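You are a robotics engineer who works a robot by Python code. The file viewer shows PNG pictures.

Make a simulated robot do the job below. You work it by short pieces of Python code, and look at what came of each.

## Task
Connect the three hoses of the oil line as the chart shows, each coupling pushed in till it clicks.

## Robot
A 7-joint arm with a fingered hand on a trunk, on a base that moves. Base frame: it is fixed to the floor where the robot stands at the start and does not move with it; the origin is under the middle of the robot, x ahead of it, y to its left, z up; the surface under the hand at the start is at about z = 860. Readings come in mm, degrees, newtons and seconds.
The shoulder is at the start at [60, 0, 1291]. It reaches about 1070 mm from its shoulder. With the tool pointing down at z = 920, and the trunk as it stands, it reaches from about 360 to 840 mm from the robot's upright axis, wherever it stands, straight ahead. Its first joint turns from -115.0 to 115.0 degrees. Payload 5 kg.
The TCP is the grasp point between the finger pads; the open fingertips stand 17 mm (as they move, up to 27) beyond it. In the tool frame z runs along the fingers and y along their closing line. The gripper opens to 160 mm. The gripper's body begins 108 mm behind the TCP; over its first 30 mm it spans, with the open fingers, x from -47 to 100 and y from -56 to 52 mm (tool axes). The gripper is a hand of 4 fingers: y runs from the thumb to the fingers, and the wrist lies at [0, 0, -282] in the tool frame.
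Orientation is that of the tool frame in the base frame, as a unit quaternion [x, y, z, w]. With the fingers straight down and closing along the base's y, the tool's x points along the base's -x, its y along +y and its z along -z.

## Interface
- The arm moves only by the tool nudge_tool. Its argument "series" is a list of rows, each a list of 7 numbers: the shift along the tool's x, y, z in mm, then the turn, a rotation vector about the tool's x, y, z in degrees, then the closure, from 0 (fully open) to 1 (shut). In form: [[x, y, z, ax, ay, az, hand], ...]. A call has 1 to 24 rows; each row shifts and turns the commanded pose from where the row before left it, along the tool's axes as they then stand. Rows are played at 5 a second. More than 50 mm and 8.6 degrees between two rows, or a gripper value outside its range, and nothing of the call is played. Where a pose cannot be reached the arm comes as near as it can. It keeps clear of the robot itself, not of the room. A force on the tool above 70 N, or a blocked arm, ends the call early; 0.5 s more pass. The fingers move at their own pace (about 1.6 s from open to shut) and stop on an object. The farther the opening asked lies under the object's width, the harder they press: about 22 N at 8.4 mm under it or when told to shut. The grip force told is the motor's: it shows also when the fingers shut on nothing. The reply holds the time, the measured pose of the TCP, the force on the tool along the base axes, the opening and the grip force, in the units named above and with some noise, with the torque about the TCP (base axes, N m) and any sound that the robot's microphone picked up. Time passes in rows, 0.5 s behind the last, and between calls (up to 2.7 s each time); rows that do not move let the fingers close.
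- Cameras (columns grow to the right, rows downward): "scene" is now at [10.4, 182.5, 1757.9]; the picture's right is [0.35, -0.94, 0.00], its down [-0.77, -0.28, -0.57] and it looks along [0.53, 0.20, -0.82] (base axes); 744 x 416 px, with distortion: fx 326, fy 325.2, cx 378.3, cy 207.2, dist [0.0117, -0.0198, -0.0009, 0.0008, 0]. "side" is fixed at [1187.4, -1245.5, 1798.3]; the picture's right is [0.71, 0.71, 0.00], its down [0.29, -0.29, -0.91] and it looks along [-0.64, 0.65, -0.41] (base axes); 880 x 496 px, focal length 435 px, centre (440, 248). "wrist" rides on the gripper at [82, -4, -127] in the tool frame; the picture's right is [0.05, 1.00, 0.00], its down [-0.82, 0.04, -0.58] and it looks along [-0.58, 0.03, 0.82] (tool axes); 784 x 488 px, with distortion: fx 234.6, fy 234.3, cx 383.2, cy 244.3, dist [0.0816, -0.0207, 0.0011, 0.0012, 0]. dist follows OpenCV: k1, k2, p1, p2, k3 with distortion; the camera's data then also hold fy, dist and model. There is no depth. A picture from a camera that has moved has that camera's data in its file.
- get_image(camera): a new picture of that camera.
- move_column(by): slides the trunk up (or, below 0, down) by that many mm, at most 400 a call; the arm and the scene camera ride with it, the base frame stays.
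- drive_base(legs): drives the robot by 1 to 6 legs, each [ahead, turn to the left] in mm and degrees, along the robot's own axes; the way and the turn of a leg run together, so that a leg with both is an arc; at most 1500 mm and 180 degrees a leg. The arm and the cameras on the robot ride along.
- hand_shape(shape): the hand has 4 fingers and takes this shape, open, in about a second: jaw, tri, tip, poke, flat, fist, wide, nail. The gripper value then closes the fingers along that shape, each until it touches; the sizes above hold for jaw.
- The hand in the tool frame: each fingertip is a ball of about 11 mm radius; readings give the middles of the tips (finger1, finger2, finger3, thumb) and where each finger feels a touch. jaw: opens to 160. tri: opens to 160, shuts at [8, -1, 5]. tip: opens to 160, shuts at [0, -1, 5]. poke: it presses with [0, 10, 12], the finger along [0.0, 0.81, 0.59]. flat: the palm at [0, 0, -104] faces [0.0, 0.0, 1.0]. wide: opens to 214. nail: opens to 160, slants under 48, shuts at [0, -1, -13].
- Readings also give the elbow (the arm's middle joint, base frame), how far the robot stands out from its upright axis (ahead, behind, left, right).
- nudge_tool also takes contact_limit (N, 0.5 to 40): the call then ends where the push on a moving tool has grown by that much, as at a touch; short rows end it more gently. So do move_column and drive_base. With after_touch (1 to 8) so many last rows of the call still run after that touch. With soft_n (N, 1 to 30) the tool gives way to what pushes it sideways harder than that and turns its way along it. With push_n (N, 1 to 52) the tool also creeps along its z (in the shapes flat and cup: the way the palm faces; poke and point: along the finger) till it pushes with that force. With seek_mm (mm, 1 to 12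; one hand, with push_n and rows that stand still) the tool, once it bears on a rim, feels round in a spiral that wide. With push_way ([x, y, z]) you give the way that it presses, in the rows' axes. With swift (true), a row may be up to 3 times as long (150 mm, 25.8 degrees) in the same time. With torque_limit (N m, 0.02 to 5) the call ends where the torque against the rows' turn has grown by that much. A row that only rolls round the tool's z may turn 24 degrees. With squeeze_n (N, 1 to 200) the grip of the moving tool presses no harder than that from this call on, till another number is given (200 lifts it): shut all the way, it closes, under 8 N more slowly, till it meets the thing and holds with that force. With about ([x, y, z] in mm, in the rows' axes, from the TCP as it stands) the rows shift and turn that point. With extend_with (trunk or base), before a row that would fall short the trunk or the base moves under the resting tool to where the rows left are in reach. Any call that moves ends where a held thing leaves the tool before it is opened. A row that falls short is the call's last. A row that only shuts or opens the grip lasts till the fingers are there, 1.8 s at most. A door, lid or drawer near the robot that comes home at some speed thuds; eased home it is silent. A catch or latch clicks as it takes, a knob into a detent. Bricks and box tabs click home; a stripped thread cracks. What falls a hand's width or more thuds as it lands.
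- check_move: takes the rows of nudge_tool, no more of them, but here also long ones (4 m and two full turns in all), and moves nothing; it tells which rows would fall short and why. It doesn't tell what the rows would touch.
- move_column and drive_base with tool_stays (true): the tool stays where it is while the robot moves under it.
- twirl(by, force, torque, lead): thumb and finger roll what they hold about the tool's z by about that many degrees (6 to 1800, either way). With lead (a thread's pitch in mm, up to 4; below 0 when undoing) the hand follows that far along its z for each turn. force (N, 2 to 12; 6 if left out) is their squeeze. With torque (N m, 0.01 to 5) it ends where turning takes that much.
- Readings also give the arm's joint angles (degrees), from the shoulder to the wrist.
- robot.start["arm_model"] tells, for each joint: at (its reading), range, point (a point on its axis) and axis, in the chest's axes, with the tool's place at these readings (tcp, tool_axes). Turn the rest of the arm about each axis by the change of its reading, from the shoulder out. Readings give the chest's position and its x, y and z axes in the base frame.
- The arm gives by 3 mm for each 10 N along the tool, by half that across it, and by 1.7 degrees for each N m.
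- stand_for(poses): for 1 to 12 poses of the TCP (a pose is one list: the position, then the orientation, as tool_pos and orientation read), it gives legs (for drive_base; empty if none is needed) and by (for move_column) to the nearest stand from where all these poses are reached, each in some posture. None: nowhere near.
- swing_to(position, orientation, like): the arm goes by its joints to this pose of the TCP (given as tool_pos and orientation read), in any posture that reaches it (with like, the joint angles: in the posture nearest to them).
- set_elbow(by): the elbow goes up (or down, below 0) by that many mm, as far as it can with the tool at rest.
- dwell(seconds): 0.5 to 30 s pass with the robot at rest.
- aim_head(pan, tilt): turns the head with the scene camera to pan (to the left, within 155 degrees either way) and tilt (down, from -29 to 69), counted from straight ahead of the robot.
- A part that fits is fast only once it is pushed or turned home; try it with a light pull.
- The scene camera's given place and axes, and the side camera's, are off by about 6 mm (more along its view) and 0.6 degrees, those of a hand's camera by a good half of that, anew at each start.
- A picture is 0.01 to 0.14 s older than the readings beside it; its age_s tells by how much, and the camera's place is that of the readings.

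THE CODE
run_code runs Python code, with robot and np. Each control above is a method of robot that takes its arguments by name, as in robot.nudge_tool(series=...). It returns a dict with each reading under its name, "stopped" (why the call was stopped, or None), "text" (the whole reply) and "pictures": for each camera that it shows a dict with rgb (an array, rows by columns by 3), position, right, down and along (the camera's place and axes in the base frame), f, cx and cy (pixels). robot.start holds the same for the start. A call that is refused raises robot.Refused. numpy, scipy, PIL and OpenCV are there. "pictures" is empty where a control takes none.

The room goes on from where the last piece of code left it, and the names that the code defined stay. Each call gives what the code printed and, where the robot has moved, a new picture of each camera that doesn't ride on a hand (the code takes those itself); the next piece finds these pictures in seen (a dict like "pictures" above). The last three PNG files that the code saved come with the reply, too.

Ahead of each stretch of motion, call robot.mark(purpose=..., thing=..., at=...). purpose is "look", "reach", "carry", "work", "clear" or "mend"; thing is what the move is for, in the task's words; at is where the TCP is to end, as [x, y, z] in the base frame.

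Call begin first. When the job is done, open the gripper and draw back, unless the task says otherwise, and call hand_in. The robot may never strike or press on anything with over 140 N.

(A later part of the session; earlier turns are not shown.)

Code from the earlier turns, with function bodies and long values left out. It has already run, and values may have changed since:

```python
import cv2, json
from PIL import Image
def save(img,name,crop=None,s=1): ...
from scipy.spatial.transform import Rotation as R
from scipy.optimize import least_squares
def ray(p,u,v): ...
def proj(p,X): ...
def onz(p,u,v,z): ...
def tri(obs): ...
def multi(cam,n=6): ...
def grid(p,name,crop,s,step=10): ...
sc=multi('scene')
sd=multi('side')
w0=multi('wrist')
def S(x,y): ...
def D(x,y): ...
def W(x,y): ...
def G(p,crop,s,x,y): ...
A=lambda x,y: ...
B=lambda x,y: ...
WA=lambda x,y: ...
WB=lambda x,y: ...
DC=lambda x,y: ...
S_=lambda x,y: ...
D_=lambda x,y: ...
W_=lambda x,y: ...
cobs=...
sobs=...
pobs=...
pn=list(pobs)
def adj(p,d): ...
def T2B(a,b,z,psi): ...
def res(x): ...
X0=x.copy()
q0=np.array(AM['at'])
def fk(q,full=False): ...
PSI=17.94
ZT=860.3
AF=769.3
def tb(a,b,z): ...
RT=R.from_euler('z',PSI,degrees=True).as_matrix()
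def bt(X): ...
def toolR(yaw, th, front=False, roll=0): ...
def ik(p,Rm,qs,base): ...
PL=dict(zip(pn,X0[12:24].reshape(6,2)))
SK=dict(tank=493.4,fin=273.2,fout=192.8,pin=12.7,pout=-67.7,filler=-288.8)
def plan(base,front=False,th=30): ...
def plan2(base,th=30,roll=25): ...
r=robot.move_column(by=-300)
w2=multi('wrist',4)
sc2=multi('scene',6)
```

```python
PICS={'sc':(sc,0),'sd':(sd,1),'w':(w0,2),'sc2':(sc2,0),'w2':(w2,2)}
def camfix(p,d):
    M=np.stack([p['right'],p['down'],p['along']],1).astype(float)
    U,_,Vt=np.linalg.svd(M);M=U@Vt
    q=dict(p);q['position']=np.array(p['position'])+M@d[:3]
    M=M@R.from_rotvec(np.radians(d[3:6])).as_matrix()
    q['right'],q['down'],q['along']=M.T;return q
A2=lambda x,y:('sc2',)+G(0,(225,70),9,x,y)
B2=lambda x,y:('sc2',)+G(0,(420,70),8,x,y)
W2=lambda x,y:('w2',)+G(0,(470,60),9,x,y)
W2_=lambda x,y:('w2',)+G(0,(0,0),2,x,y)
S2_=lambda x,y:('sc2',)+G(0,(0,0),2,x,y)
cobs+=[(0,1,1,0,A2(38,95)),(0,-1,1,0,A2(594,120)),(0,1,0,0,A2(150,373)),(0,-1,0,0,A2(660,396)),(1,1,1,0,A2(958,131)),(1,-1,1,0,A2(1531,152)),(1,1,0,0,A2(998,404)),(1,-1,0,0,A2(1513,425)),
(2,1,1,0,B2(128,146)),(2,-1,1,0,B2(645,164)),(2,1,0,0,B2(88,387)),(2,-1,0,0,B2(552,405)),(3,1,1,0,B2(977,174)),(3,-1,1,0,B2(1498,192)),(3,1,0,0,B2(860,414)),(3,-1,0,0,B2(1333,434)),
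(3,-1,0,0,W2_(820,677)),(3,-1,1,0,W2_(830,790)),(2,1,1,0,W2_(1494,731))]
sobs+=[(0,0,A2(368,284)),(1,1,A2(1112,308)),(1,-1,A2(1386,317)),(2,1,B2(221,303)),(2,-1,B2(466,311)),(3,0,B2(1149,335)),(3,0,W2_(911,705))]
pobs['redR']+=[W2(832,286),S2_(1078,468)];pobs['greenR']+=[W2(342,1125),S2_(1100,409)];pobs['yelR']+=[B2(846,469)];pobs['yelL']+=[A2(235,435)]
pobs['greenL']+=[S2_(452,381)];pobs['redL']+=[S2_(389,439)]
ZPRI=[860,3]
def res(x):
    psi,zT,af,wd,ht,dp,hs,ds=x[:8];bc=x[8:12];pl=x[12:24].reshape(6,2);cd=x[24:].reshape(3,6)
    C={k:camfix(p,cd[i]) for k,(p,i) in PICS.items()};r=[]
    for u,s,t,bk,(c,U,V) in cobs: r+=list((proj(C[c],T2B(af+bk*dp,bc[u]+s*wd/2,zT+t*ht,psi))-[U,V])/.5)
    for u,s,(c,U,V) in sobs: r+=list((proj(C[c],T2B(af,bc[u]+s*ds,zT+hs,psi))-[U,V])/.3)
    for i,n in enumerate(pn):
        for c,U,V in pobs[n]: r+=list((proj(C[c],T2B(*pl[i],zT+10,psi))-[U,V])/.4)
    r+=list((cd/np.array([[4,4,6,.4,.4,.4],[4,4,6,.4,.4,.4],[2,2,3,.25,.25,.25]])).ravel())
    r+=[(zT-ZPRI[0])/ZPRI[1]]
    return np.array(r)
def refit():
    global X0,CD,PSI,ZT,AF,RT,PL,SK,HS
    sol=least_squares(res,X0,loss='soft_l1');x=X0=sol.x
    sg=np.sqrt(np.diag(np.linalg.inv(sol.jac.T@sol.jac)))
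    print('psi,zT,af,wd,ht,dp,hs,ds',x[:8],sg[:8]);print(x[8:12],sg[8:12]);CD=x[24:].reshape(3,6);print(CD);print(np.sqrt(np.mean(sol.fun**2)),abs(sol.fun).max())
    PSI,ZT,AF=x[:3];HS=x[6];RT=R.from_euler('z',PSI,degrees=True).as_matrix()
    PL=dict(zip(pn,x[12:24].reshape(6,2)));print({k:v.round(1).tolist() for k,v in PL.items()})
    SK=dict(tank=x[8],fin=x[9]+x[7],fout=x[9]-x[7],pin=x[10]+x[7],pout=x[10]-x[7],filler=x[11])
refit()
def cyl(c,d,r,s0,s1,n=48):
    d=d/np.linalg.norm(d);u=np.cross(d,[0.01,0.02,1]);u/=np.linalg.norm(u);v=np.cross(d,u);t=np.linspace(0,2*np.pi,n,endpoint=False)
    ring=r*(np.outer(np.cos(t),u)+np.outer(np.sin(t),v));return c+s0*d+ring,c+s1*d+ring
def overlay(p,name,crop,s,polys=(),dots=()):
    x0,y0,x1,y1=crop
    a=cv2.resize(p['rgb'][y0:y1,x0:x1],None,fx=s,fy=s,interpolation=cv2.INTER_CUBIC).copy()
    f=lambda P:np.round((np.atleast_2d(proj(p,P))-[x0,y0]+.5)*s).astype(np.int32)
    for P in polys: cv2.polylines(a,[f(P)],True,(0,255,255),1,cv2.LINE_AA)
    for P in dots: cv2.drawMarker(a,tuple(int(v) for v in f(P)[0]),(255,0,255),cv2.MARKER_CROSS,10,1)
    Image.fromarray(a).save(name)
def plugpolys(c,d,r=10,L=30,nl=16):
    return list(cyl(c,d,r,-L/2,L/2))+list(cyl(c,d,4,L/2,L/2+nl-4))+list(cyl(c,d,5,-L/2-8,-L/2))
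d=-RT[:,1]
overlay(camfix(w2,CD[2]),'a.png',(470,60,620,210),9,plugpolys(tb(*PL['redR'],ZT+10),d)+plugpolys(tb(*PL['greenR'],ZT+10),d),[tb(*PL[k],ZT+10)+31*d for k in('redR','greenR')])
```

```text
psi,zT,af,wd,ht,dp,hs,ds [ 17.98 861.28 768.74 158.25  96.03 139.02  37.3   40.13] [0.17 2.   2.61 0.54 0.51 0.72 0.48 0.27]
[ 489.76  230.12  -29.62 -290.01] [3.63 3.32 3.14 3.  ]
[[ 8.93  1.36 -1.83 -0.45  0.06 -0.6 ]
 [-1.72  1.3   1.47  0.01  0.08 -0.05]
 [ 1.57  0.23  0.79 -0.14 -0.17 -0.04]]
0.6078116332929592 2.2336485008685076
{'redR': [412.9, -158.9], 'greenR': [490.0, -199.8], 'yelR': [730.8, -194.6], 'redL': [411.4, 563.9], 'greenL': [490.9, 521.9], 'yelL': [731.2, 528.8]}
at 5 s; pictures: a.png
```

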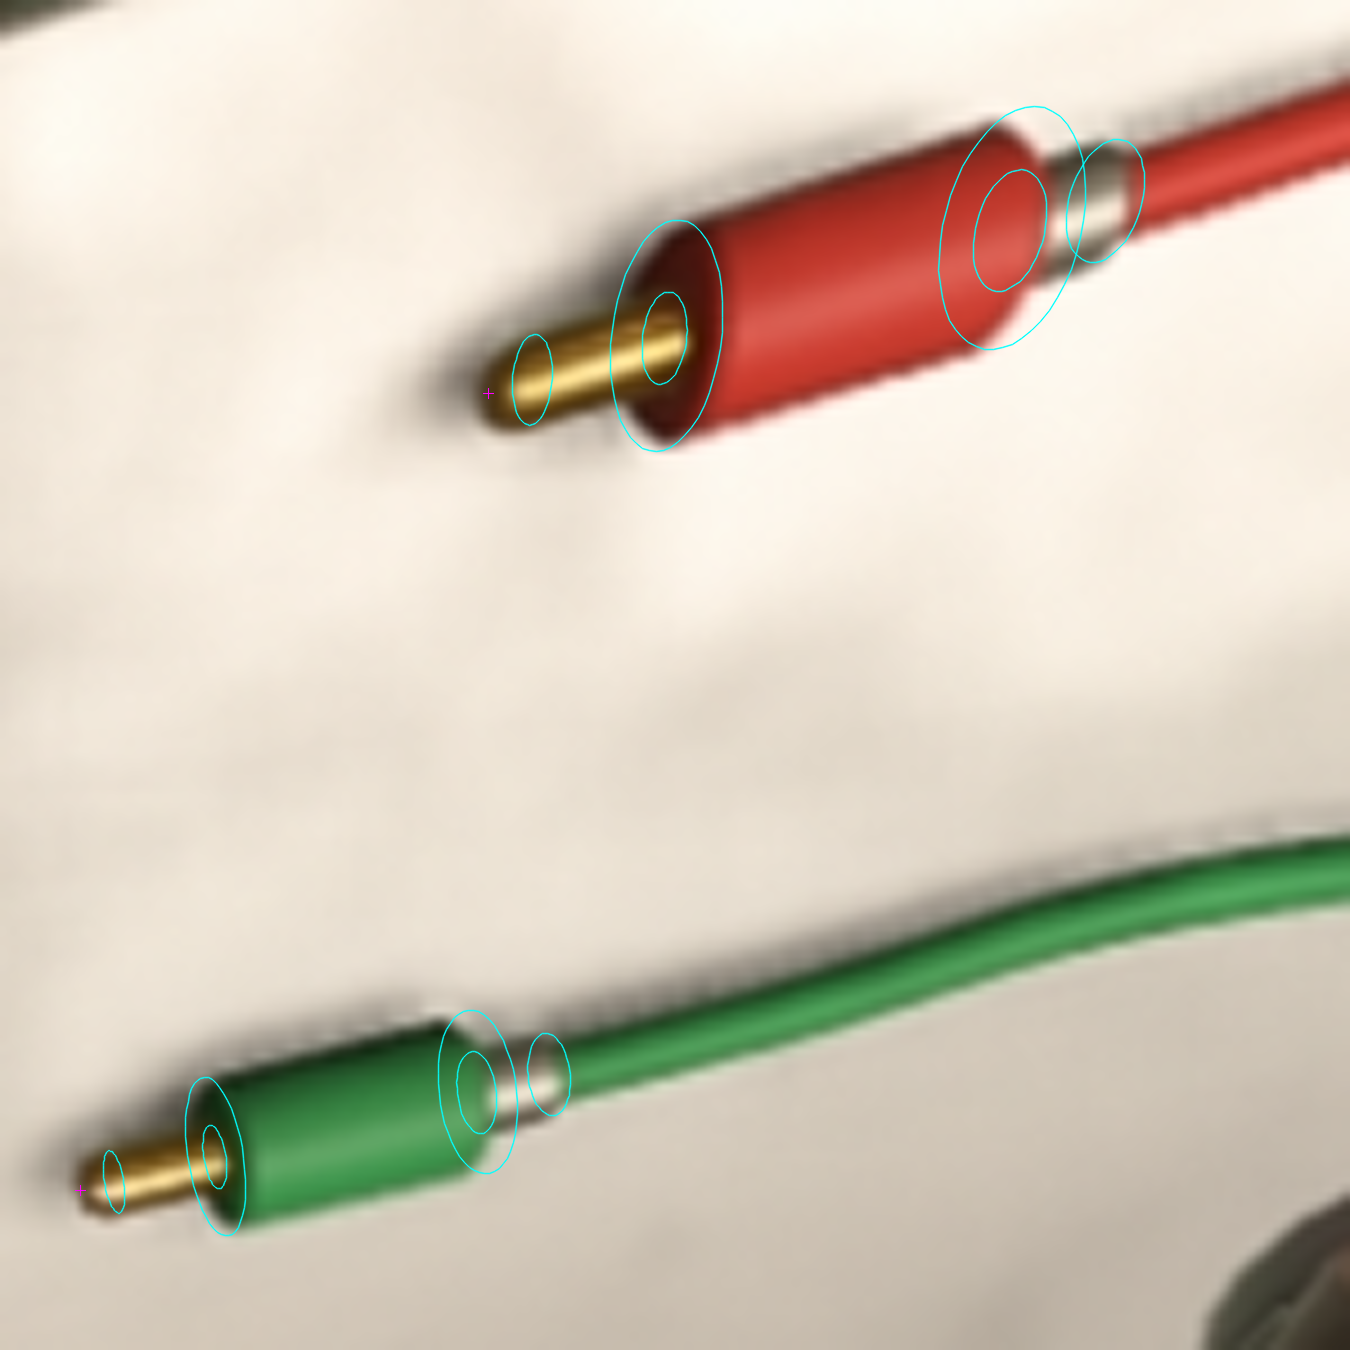

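```python
from scipy.spatial.transform import Slerp
from scipy.interpolate import splprep,splev
LAST=r;GRIP=0.0
def pose(r=None):
    r=r or LAST;return np.array(r['tool_pos'],float),R.from_quat(r['orientation']).as_matrix()
CMD=pose()
def traj(wps,v=40,w=7.5,start=None,g0=None,rnd=True,ease=True):
    # wps: (p,R,grip); corners rounded; returns absolute poses, one for each row
    p,M=start or CMD;g=GRIP if g0 is None else g0
    P=[p]+[np.array(x[0],float) for x in wps];Ms=[M]+[x[1] for x in wps];Gs=[g]
    for x in wps: Gs.append(Gs[-1] if len(x)<3 or x[2] is None else x[2])
    T=[0]
    for i in range(len(wps)): T.append(T[-1]+max(np.linalg.norm(P[i+1]-P[i])/v,np.degrees(R.from_matrix(Ms[i].T@Ms[i+1]).magnitude())/w,1e-3))
    n=max(1,int(np.ceil(T[-1]+(1 if ease and T[-1]>2 else 0))))
    wt=np.ones(n)
    if ease and T[-1]>2: wt[0]=wt[-1]=.5
    ts=np.minimum(np.cumsum(wt)/wt.sum()*T[-1],T[-1]);sl=Slerp(T,R.from_matrix(Ms))
    Q=np.array([[np.interp(t,T,np.array(P)[:,k]) for k in range(3)] for t in ts])
    if rnd and len(wps)>1 and n>3:
        F=np.vstack([p,Q]);F2=F.copy();F2[1:-1]=.2*F[:-2]+.6*F[1:-1]+.2*F[2:];Q=F2[1:]
    return [(Q[i],sl(t).as_matrix(),float(np.interp(t,T,Gs))) for i,t in enumerate(ts)]
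def rows(tr,start=None):
    p,M=start or CMD;out=[]
    for q,N,g in tr:
        out.append([float(v) for v in np.r_[M.T@(q-p),np.degrees(R.from_matrix(M.T@N).as_rotvec()),np.clip(g,0,1)]]);p,M=q,N
    return out
def show(r):
    p,M=pose(r);print('t',r['t'],'stop:',r['stopped'],'| tcp(tab)',bt(p),'F(tab)',bt(r['contact_force']),'w',r['width'],'grip',r['grip_force'],'q',r['joint angles'],'\n  tips',r['fingertips'],'err',bt(p-CMD[0]),np.degrees(R.from_matrix(M@CMD[1].T).as_rotvec()))
    known=('t:','tool_pos','orientation','contact_force','wrist_torque','width','grip_force','shape','fingertips','joint angles','elbow','trunk','robot x','stands','chest','head')
    for l in r['text'].split('\n'):
        if not l.startswith(known): print('  >',l)
def run(tr,**kw):
    global CMD,LAST,GRIP
    for i in range(0,len(tr),24):
        part=tr[i:i+24]
        r=robot.nudge_tool(series=rows(part),**kw);LAST=r;GRIP=part[-1][2]
        CMD=(part[-1][0],part[-1][1]);show(r)
        if r['stopped'] or 'push_n' in kw: CMD=pose(r);break
    return r
def chk(tr): print(len(tr),'rows:',robot.check_move(series=rows(tr[:24]))['text'])
def handpts(g):
    op=160*(1-g);S=[]
    def chain(J,rs):
        for i in range(len(J)-1):
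            for s in np.linspace(0,1,5): S.append(np.r_[np.array(J[i])*(1-s)+np.array(J[i+1])*s,rs[i]*(1-s)+rs[i+1]*s])
    for x in(-30,30): chain([(x,35,-106),(x,77,-63),(x,106,-34),(x,124.8,-15.2)],[15,17,14,11])
    for sg,zt in((1,6.5),(-1,4)):
        yt=op/2+11;B_=np.array([35,-106.]);Dj=np.array([yt,zt-27]);dd=np.linalg.norm(Dj-B_);l1,l2=60,42.5
        a=(l1*l1-l2*l2+dd*dd)/(2*dd);h=np.sqrt(max(l1*l1-a*a,0));e=(Dj-B_)/dd;K=B_+a*e+h*np.array([e[1],-e[0]])
        chain([(0,sg*B_[0],B_[1]),(0,sg*K[0],K[1]),(0,sg*Dj[0],Dj[1]),(0,sg*yt,zt)],[16,16,13,11])
    for x in(-22,22):
        for y in(-30,28): S.append([x,y,-128,26])
    S+= [[82,-4,-132,20],[0,0,-180,42],[0,0,-230,50],[0,0,-282,60]]
    return np.array(S,float)
def sdf(X):
    out={};q=X
    out['table']=q[:,2]-ZT
    def box(c,h):
        d=abs(q-c)-h;return np.linalg.norm(np.maximum(d,0),axis=1)+np.minimum(d.max(1),0)
    def vc(c,r,z1):
        d=np.stack([np.linalg.norm(q[:,:2]-c,axis=1)-r,q[:,2]-z1],1);return np.linalg.norm(np.maximum(d,0),axis=1)+np.minimum(d.max(1),0)
    for i,n in enumerate(('tankbox','filterbox','pumpbox','fillerbox')): out[n]=box([AF+70,X0[8+i],ZT+48],[70,80,48])
    out['tank']=vc([AF+70,X0[8]],66,ZT+285);out['filter']=vc([AF+70,X0[9]],44,ZT+260)
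    out['pump']=box([AF+70,X0[10]-5,ZT+140],[45,65,48]);out['fillerhead']=box([AF+55,X0[11],ZT+265],[50,30,30])
    out['wood']=box([700,624+500,ZT-80],[400,500,100])
    return out
def clear(tr,lim=25):
    best={}
    for k,(p,M,g) in enumerate(tr):
        H=handpts(g);X=bt(H[:,:3]@M.T+p)
        for n,d in sdf(X).items():
            d=d-H[:,3];j=d.argmin()
            if n not in best or d[j]<best[n][0]: best[n]=(round(d[j],1),k,H[j,:3].round(0).tolist())
    print({n:(float(v[0]),v[1],v[2]) for n,v in best.items() if v[0]<lim})
Mr=toolR(-90,30);F2=np.array([0,89.6,6.5])
rake=tb(753,-178,ZT+12.5)-Mr@F2;print(bt(rake))
clear([(rake,Mr,0)])
tr=traj([(tb(590,-190,ZT+100),Mr),(rake+tb(-20,0,42),Mr)])
clear(tr);chk(tr)
```

```text
[ 663.4  -174.75  879.41]
{'table': (1.5, 0, [0.0, 91.0, 6.0]), 'pumpbox': (4.8, 0, [30.0, 92.0, -48.0]), 'fillerbox': (5.9, 0, [-30.0, 125.0, -15.0])}
{'pumpbox': (15.3, 13, [30.0, 111.0, -29.0]), 'fillerbox': (5.9, 13, [-30.0, 125.0, -15.0])}
14 rows: every row is in reach
fingertips at the last pose, as now bent (base frame): [[776.0, 103.0, 918.0], [754.0, 57.0, 914.0], [792.0, 53.0, 948.0], [579.0, 2.0, 917.0]]
at 5 s; pictures: scene, side
```

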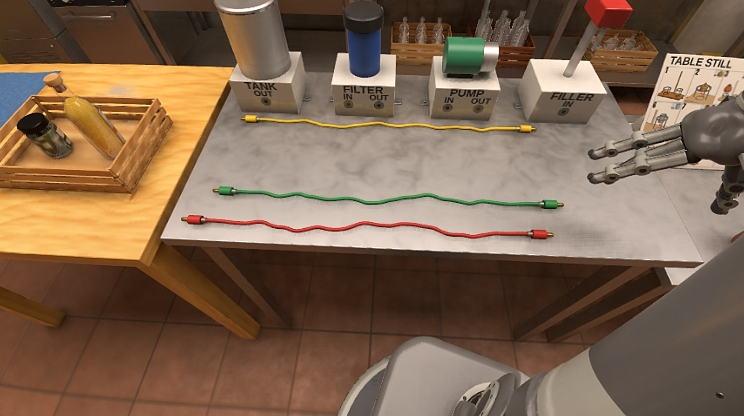

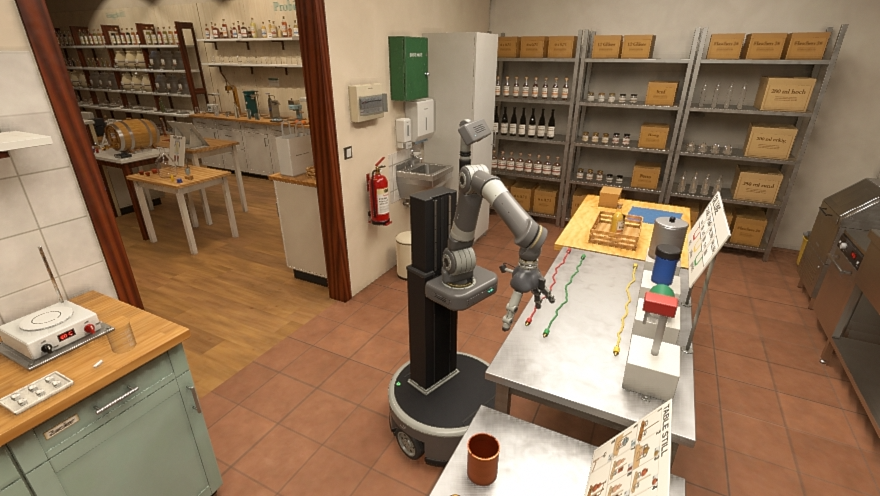

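```python
robot.mark(purpose='reach',thing='right coupling of the yellow hose',at=rake.round(0).tolist())
tr=traj([(tb(570,-195,ZT+105),toolR(-80,26)),(rake+tb(-38,0,50),Mr)])
clear(tr);r=run(tr)
w3=multi('wrist',3);C=camfix(w3,CD[2])
def boxpolys():
    P=[]
    for i in range(4):
        b=X0[8+i];h=X0[3]/2;P.append(np.array([tb(AF,b-h,ZT),tb(AF,b+h,ZT),tb(AF,b+h,ZT+96),tb(AF,b-h,ZT+96)]))
    P=[np.vstack([np.linspace(Q[i],Q[(i+1)%4],8) for i in range(4)]) for Q in P]
    for k,b in SK.items(): P.append(cyl(tb(AF,b,ZT+HS),RT[:,0],13,0,0)[0])
    return P
def vis(p,polys):
    out=[]
    for P in polys:
        c=(P-p['position']);z=c@p['along']
        if (z/np.linalg.norm(c,axis=1)).min()>0.42: out.append(P)
    return out
def plugpolys(c,d,r=9.6,L=28,nl=16):
    return list(cyl(c,d,r,-L/2,L/2))+list(cyl(c,d,4,L/2,L/2+nl-4))+list(cyl(c,d,5,-L/2-9,-L/2))
p,M=pose()
overlay(C,'a.png',(0,0,784,488),2,vis(C,boxpolys()+plugpolys(tb(*PL['yelR'],ZT+10),-RT[:,1])+plugpolys(tb(*PL['greenR'],ZT+10),-RT[:,1])),[p+M@np.array(t) for t in r['fingertips']])
```

```text
{'fillerbox': (14.1, 11, [-30.0, 125.0, -15.0])}
t 8.1 stop: None | tcp(tab) [ 627.44 -173.98  928.7 ] F(tab) [ 1.33  0.2  -0.1 ] w 159.9 grip 0.0 q [-17.2, 26.0, -0.9, 92.0, -54.7, 77.0, -8.0] 
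  tips [[30.2, 124.8, -15.2], [0.0, 90.5, 5.3], [-30.2, 124.8, -15.2], [-0.1, -92.8, 3.9]] err [ 2.04  0.77 -0.71] [-0.02 -0.12 -0.17]
  > joints allow a turn about the tool's z of: [290.0, -170.0]
at 8 s; pictures: scene, side, a.png
```

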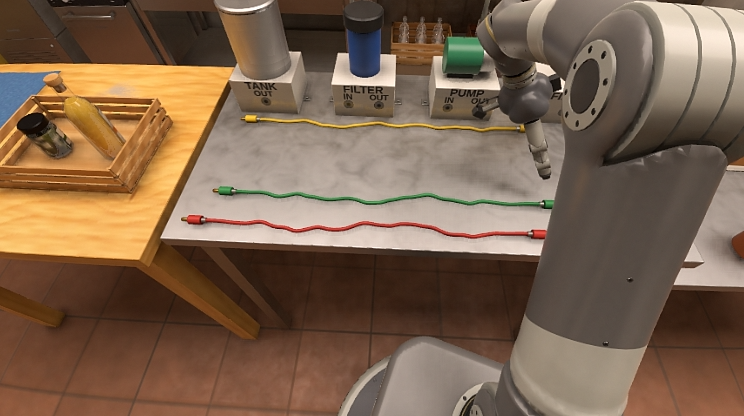

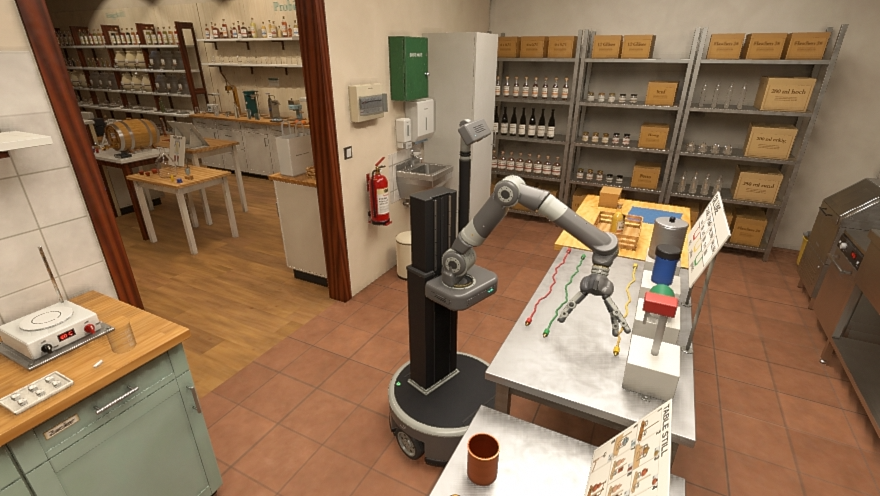

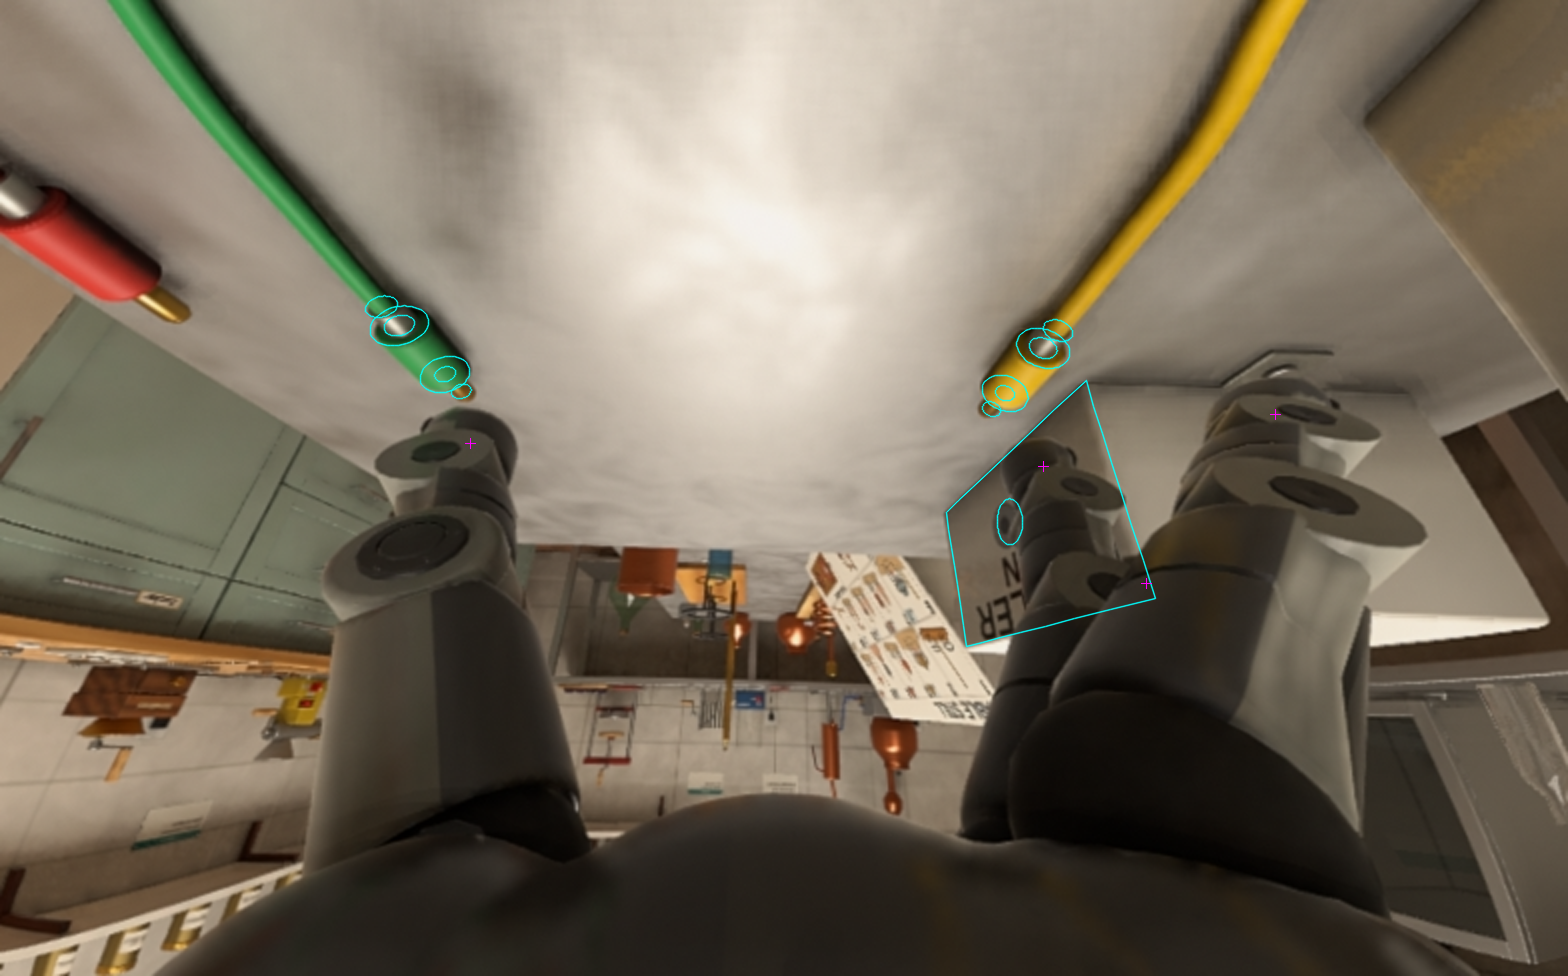

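```python
PICS['w3']=(w3,2)
grid(w3,'a.png',(470,150,600,260),10)
grid(w3,'b.png',(165,135,255,215),10)
grid(w3,'c.png',(650,30,730,110),10)
```

```text
at 8 s; pictures: a.png, b.png, c.png
```

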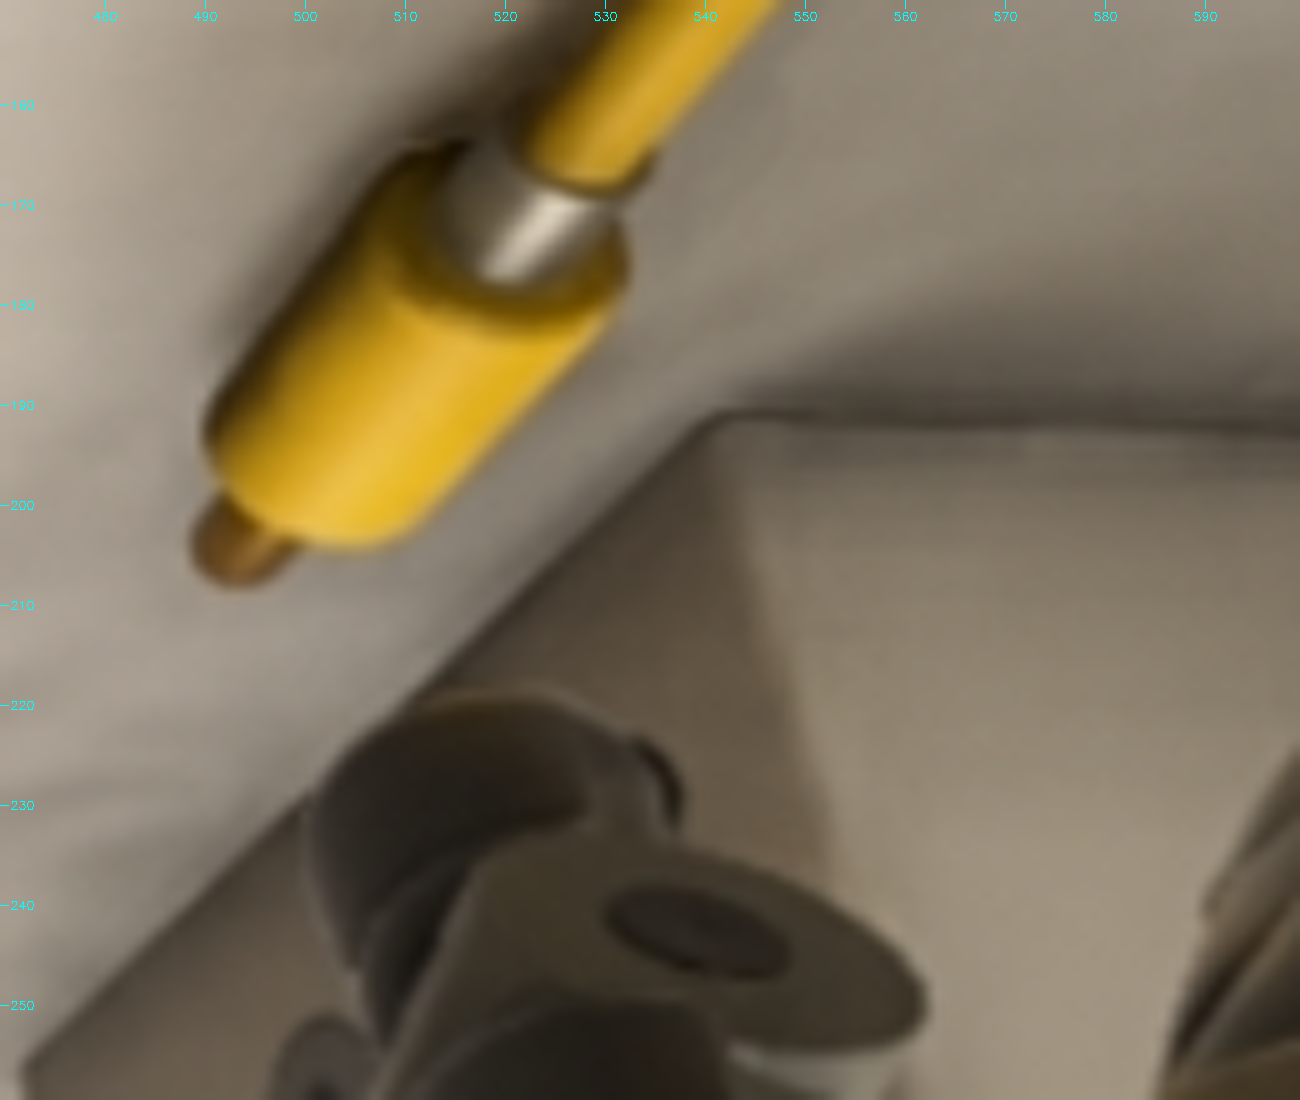

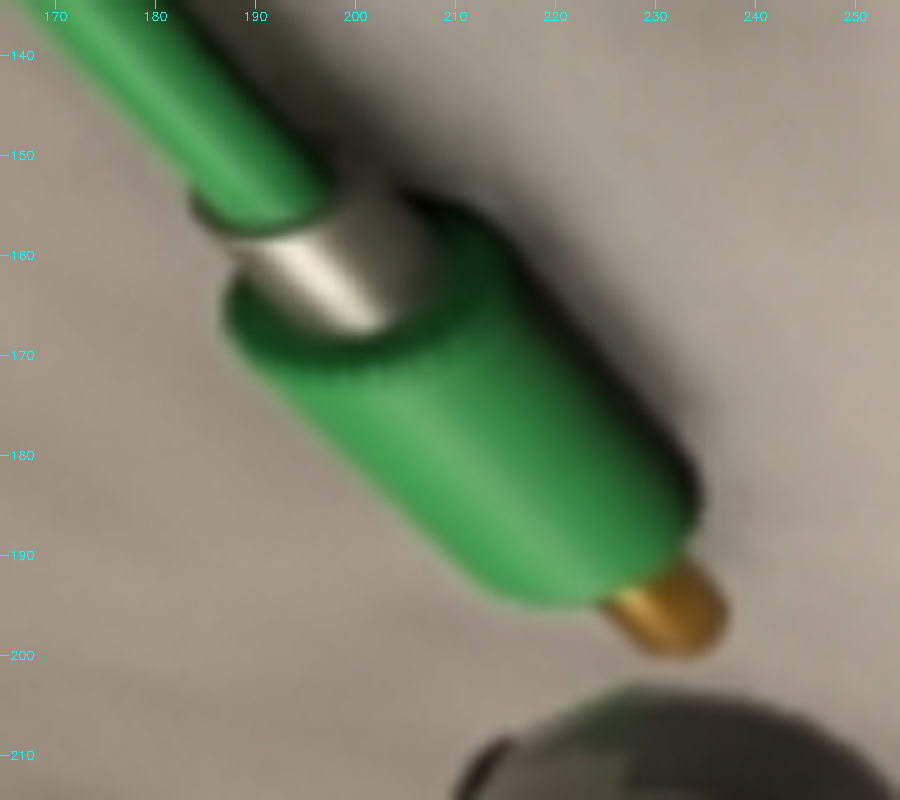

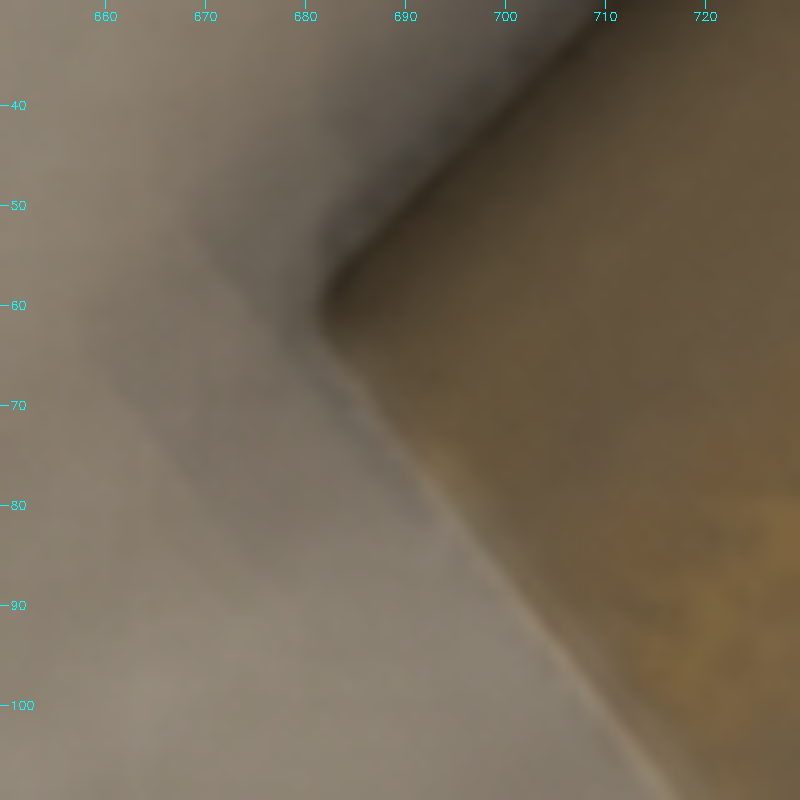

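```python
cobs+=[(3,1,0,0,('w3',541,190.5)),(3,-1,0,0,('w3',471.3,256.5)),(2,-1,0,0,('w3',679.5,60))]
pobs['yelR']+=[('w3',510.3,185.3)];pobs['greenR']+=[('w3',212,175.5)]
refit()
CMD=pose()
F2=np.array(LAST['fingertips'][1])
rake=tb(PL['yelR'][0]+22.5,PL['yelR'][1]+16,ZT+11)-Mr@F2
tr=traj([(rake+tb(-2,0,28),Mr),(rake+[0,0,6],Mr)],v=16);clear(tr,10)
r=run(tr)
if not r['stopped']:
    r=run(traj([(CMD[0]-[0,0,10],Mr)],v=1.5,ease=False),contact_limit=2.5)
p,M=pose();print([bt(p+M@np.array(t)) for t in r['fingertips']])
w4=multi('wrist',2);save(w4['rgb'],'a.png',None,2)
```

```text
psi,zT,af,wd,ht,dp,hs,ds [ 18.02 861.56 767.41 158.4   96.12 138.93  37.41  40.11] [0.16 1.64 1.35 0.47 0.47 0.71 0.45 0.27]
[ 488.61  229.03  -30.86 -290.98] [2.52 2.15 1.91 1.76]
[[ 9.86  2.06 -2.68 -0.46  0.04 -0.63]
 [-1.74  1.38  2.07  0.01  0.05 -0.06]
 [ 0.81  0.23  0.07 -0.1  -0.16 -0.1 ]]
0.6298854283163245 2.465220167786698
{'redR': [411.9, -159.7], 'greenR': [489.0, -200.6], 'yelR': [729.7, -194.5], 'redL': [410.4, 562.7], 'greenL': [489.8, 520.8], 'yelL': [730.1, 527.6]}
{'table': (5.0, 4, [0.0, 91.0, 6.0]), 'pumpbox': (4.9, 4, [30.0, 99.0, -41.0]), 'fillerbox': (5.7, 3, [-30.0, 125.0, -15.0])}
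t 9.5 stop: None | tcp(tab) [ 660.14 -175.34  882.5 ] F(tab) [-0.13 -0.06 -0.3 ] w 159.9 grip 0.0 q [-17.1, 33.3, -0.9, 87.7, -54.4, 73.8, -5.6] 
  tips [[30.2, 124.8, -15.2], [0.0, 90.5, 5.3], [-30.2, 124.8, -15.2], [-0.1, -92.8, 3.9]] err [-1.55  0.46 -0.65] [-0.15  0.05  0.2 ]
  > joints allow a turn about the tool's z of: [270.0, -170.0]
t 11.5 stop: stopped in row 7: the force on the tool changed by as much as was asked; the commanded pose now lies on the row's line, as far along as the tool got | tcp(tab) [ 660.5  -177.46  875.8 ] F(tab) [ 0.29 -0.09  0.4 ] w 159.9 grip 0.1 q [-17.0, 33.7, -0.9, 87.9, -54.3, 73.1, -5.0] 
  tips [[30.2, 124.8, -15.2], [-0.4, 90.8, 6.1], [-30.2, 124.8, -15.2], [-0.1, -92.8, 3.9]] err [-1.19 -1.66  2.65] [-0.15  0.05  0.2 ]
  > touch: [-, [5.6, 97.0, 15.2], -, -]
  > joints allow a turn about the tool's z of: [270.0, -170.0]
  > stopped in row 7: the force on the tool changed by as much as was asked; the commanded pose now lies on the row's line, as far along as the tool got
[array([ 785.21, -143.36,  873.59]), array([ 751.31, -180.61,  870.58]), array([ 785.4 , -195.6 ,  903.91]), array([ 567.71, -179.76,  872.62])]
at 11 s; pictures: scene, side, a.png
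```

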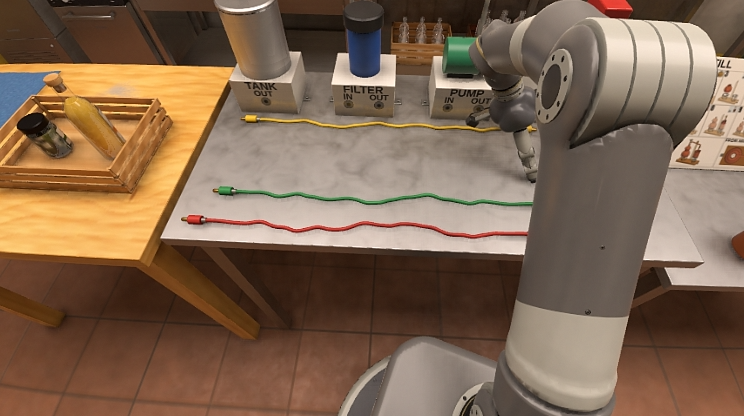

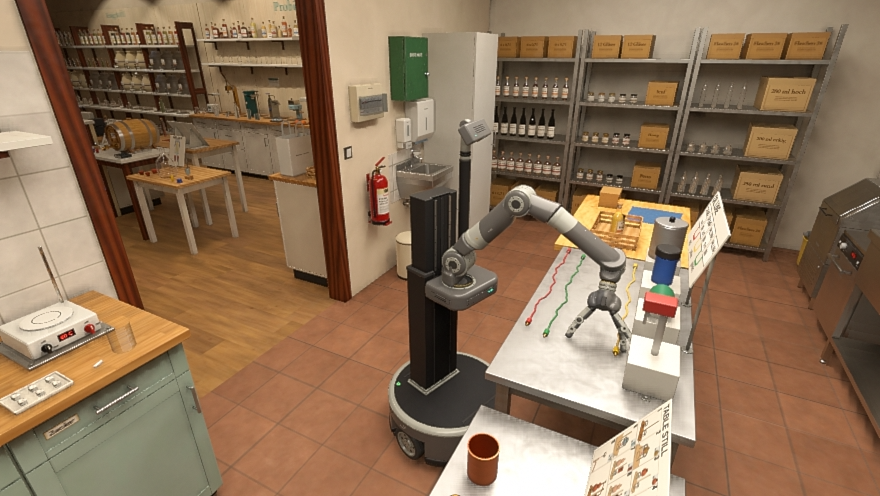

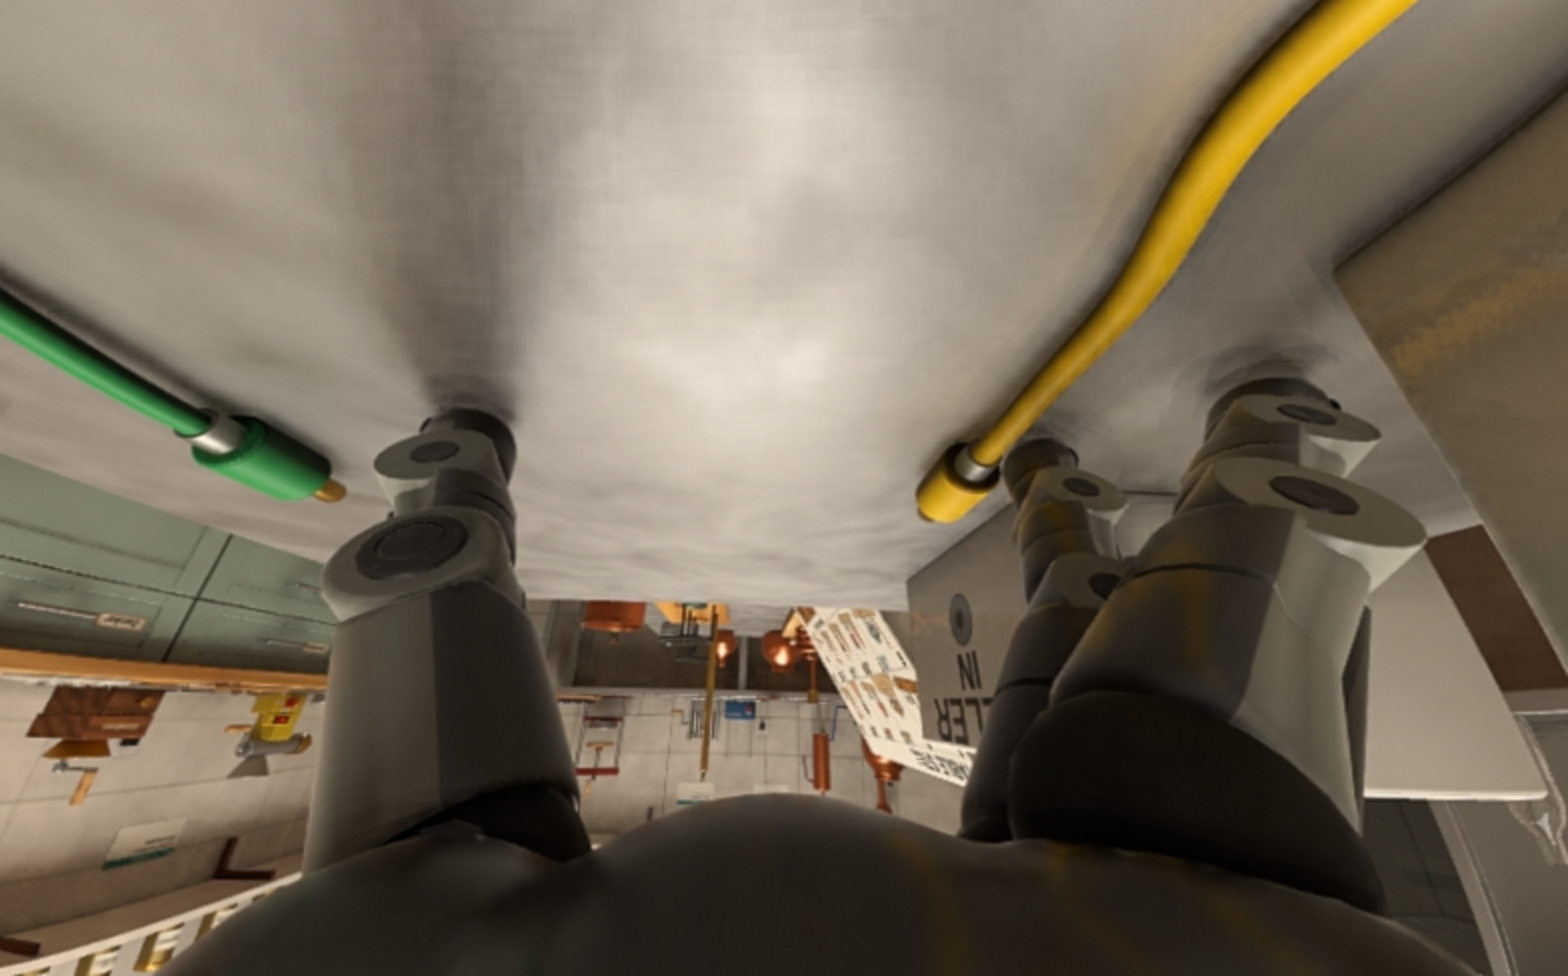

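```python
ZPRI=[859.9,.4];refit()
robot.mark(purpose='work',thing='draw the yellow hose coupling away from the units',at=tb(615,-177,880).round(0).tolist())
p=CMD[0]
tr=traj([(p+tb(-4,1,3.5),Mr,0.0),(p+tb(-46,1,4.5),Mr,0.125)],v=12)
r=run(tr)
p,M=pose();print([bt(p+M@np.array(t)) for t in r['fingertips']])
w4=multi('wrist',2);save(w4['rgb'],'a.png',None,2)
```

```text
psi,zT,af,wd,ht,dp,hs,ds [ 18.01 860.   766.98 158.41  96.13 138.96  37.41  40.11] [0.16 0.41 1.28 0.47 0.48 0.71 0.45 0.27]
[ 488.33  228.74  -31.16 -291.3 ] [2.51 2.14 1.89 1.73]
[[10.09  3.3  -1.68 -0.46  0.05 -0.62]
 [-2.27  2.15  2.15  0.    0.04 -0.04]
 [ 0.35 -1.01  1.03 -0.1  -0.17 -0.09]]
0.6349019411002478 2.5220282511345142
{'redR': [411.4, -160.0], 'greenR': [488.5, -200.8], 'yelR': [729.2, -194.8], 'redL': [409.9, 562.5], 'greenL': [489.4, 520.5], 'yelL': [729.6, 527.3]}
t 12.9 stop: None | tcp(tab) [ 616.37 -175.4   883.  ] F(tab) [0.69 0.19 4.5 ] w 85.0 grip 8.3 q [-17.1, 27.2, -1.0, 97.5, -54.0, 69.5, -1.5] 
  tips [[29.4, 107.2, -1.2], [0.2, 47.0, 11.5], [-29.7, 106.2, -1.2], [0.1, -62.7, 8.7]] err [1.84 0.95 2.7 ] [ 0.2  -0.38 -0.02]
  > touch: [[34.3, 106.5, 6.6], [5.3, 48.4, 23.5], -, -]
  > joints allow a turn about the tool's z of: [270.0, -170.0]
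[array([ 723.69, -149.42,  870.16]), array([ 663.44, -181.  ,  873.28]), array([ 722.43, -200.63,  899.64]), array([ 553.73, -179.6 ,  874.95])]
at 13 s; pictures: scene, side, a.png
```

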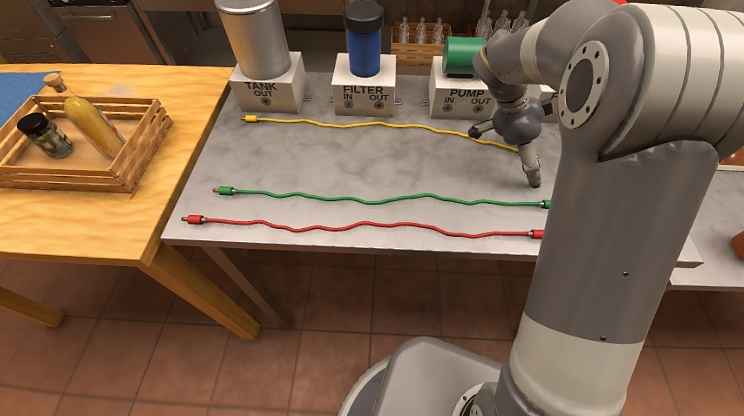

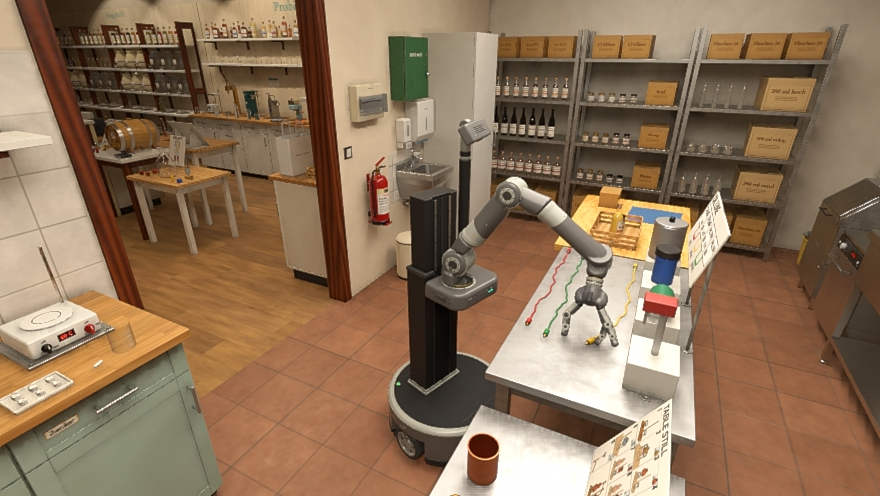

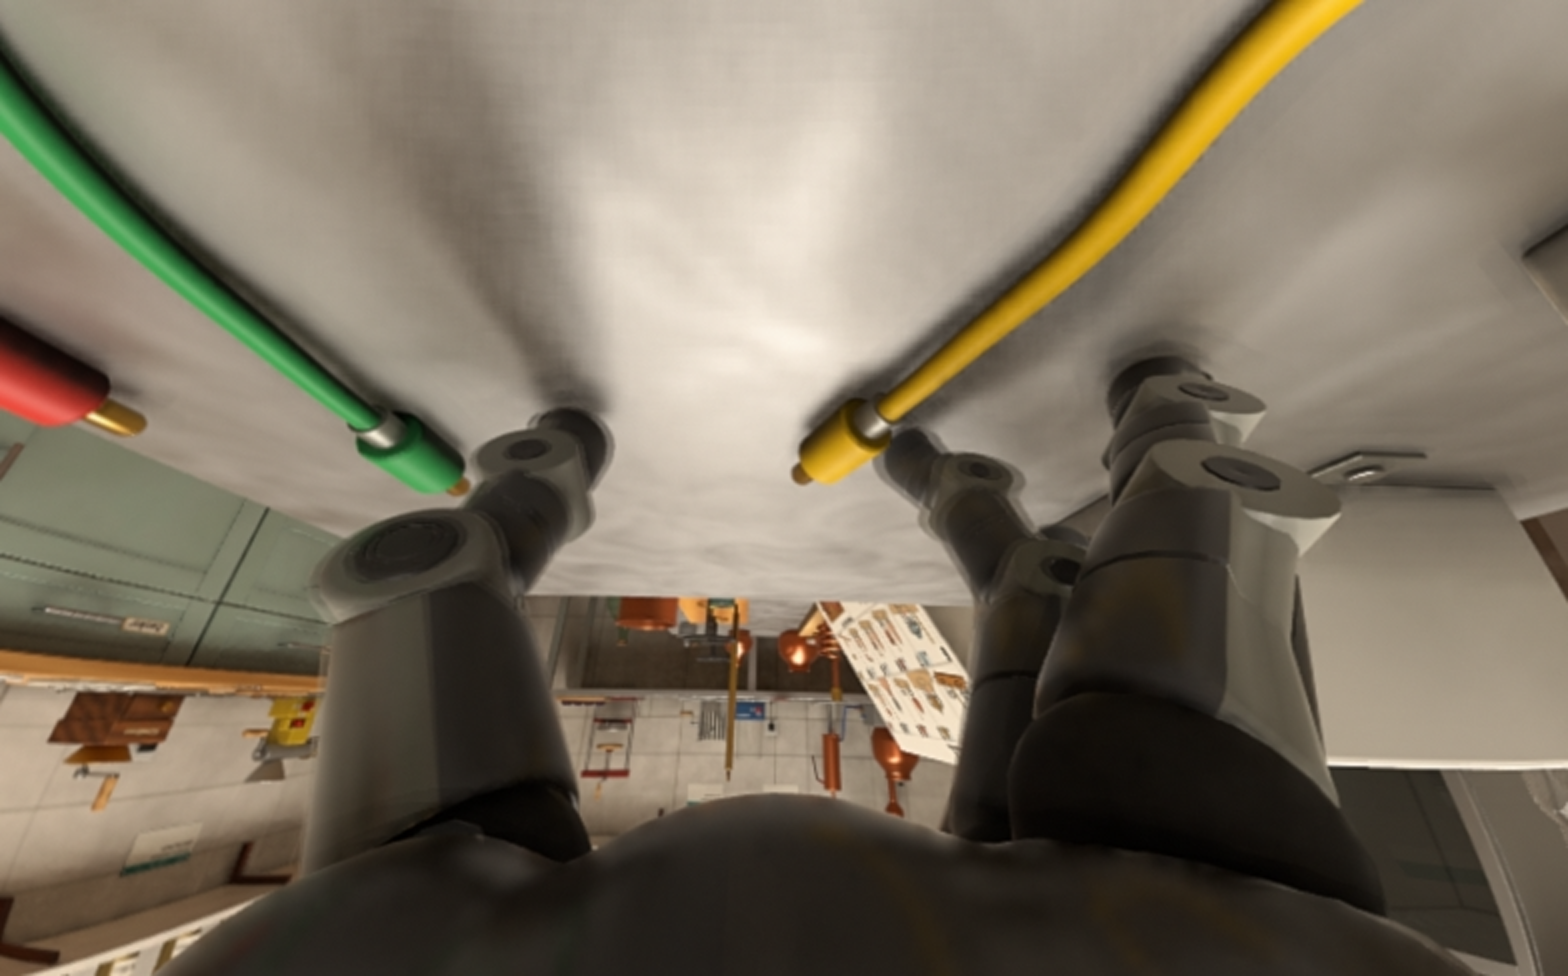

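```python
r=robot.dwell(seconds=0.5);LAST=r;show(r)
w4=multi('wrist',1);save(w4['rgb'],'a.png',None,2)
```

```text
t 14.4 stop: None | tcp(tab) [ 616.32 -176.54  879.4 ] F(tab) [ 0.04 -0.54  0.7 ] w 138.7 grip 0.0 q [-17.0, 27.5, -1.0, 97.4, -53.9, 69.6, -1.7] 
  tips [[29.8, 122.7, -12.6], [-0.3, 80.0, 6.4], [-30.2, 124.1, -13.7], [0.8, -83.7, 3.6]] err [ 1.78 -0.19 -0.9 ] [ 0.1   0.1  -0.05]
  > mean force: [0.08, 0.08, -0.1]
at 14 s; pictures: scene, side, a.png
```

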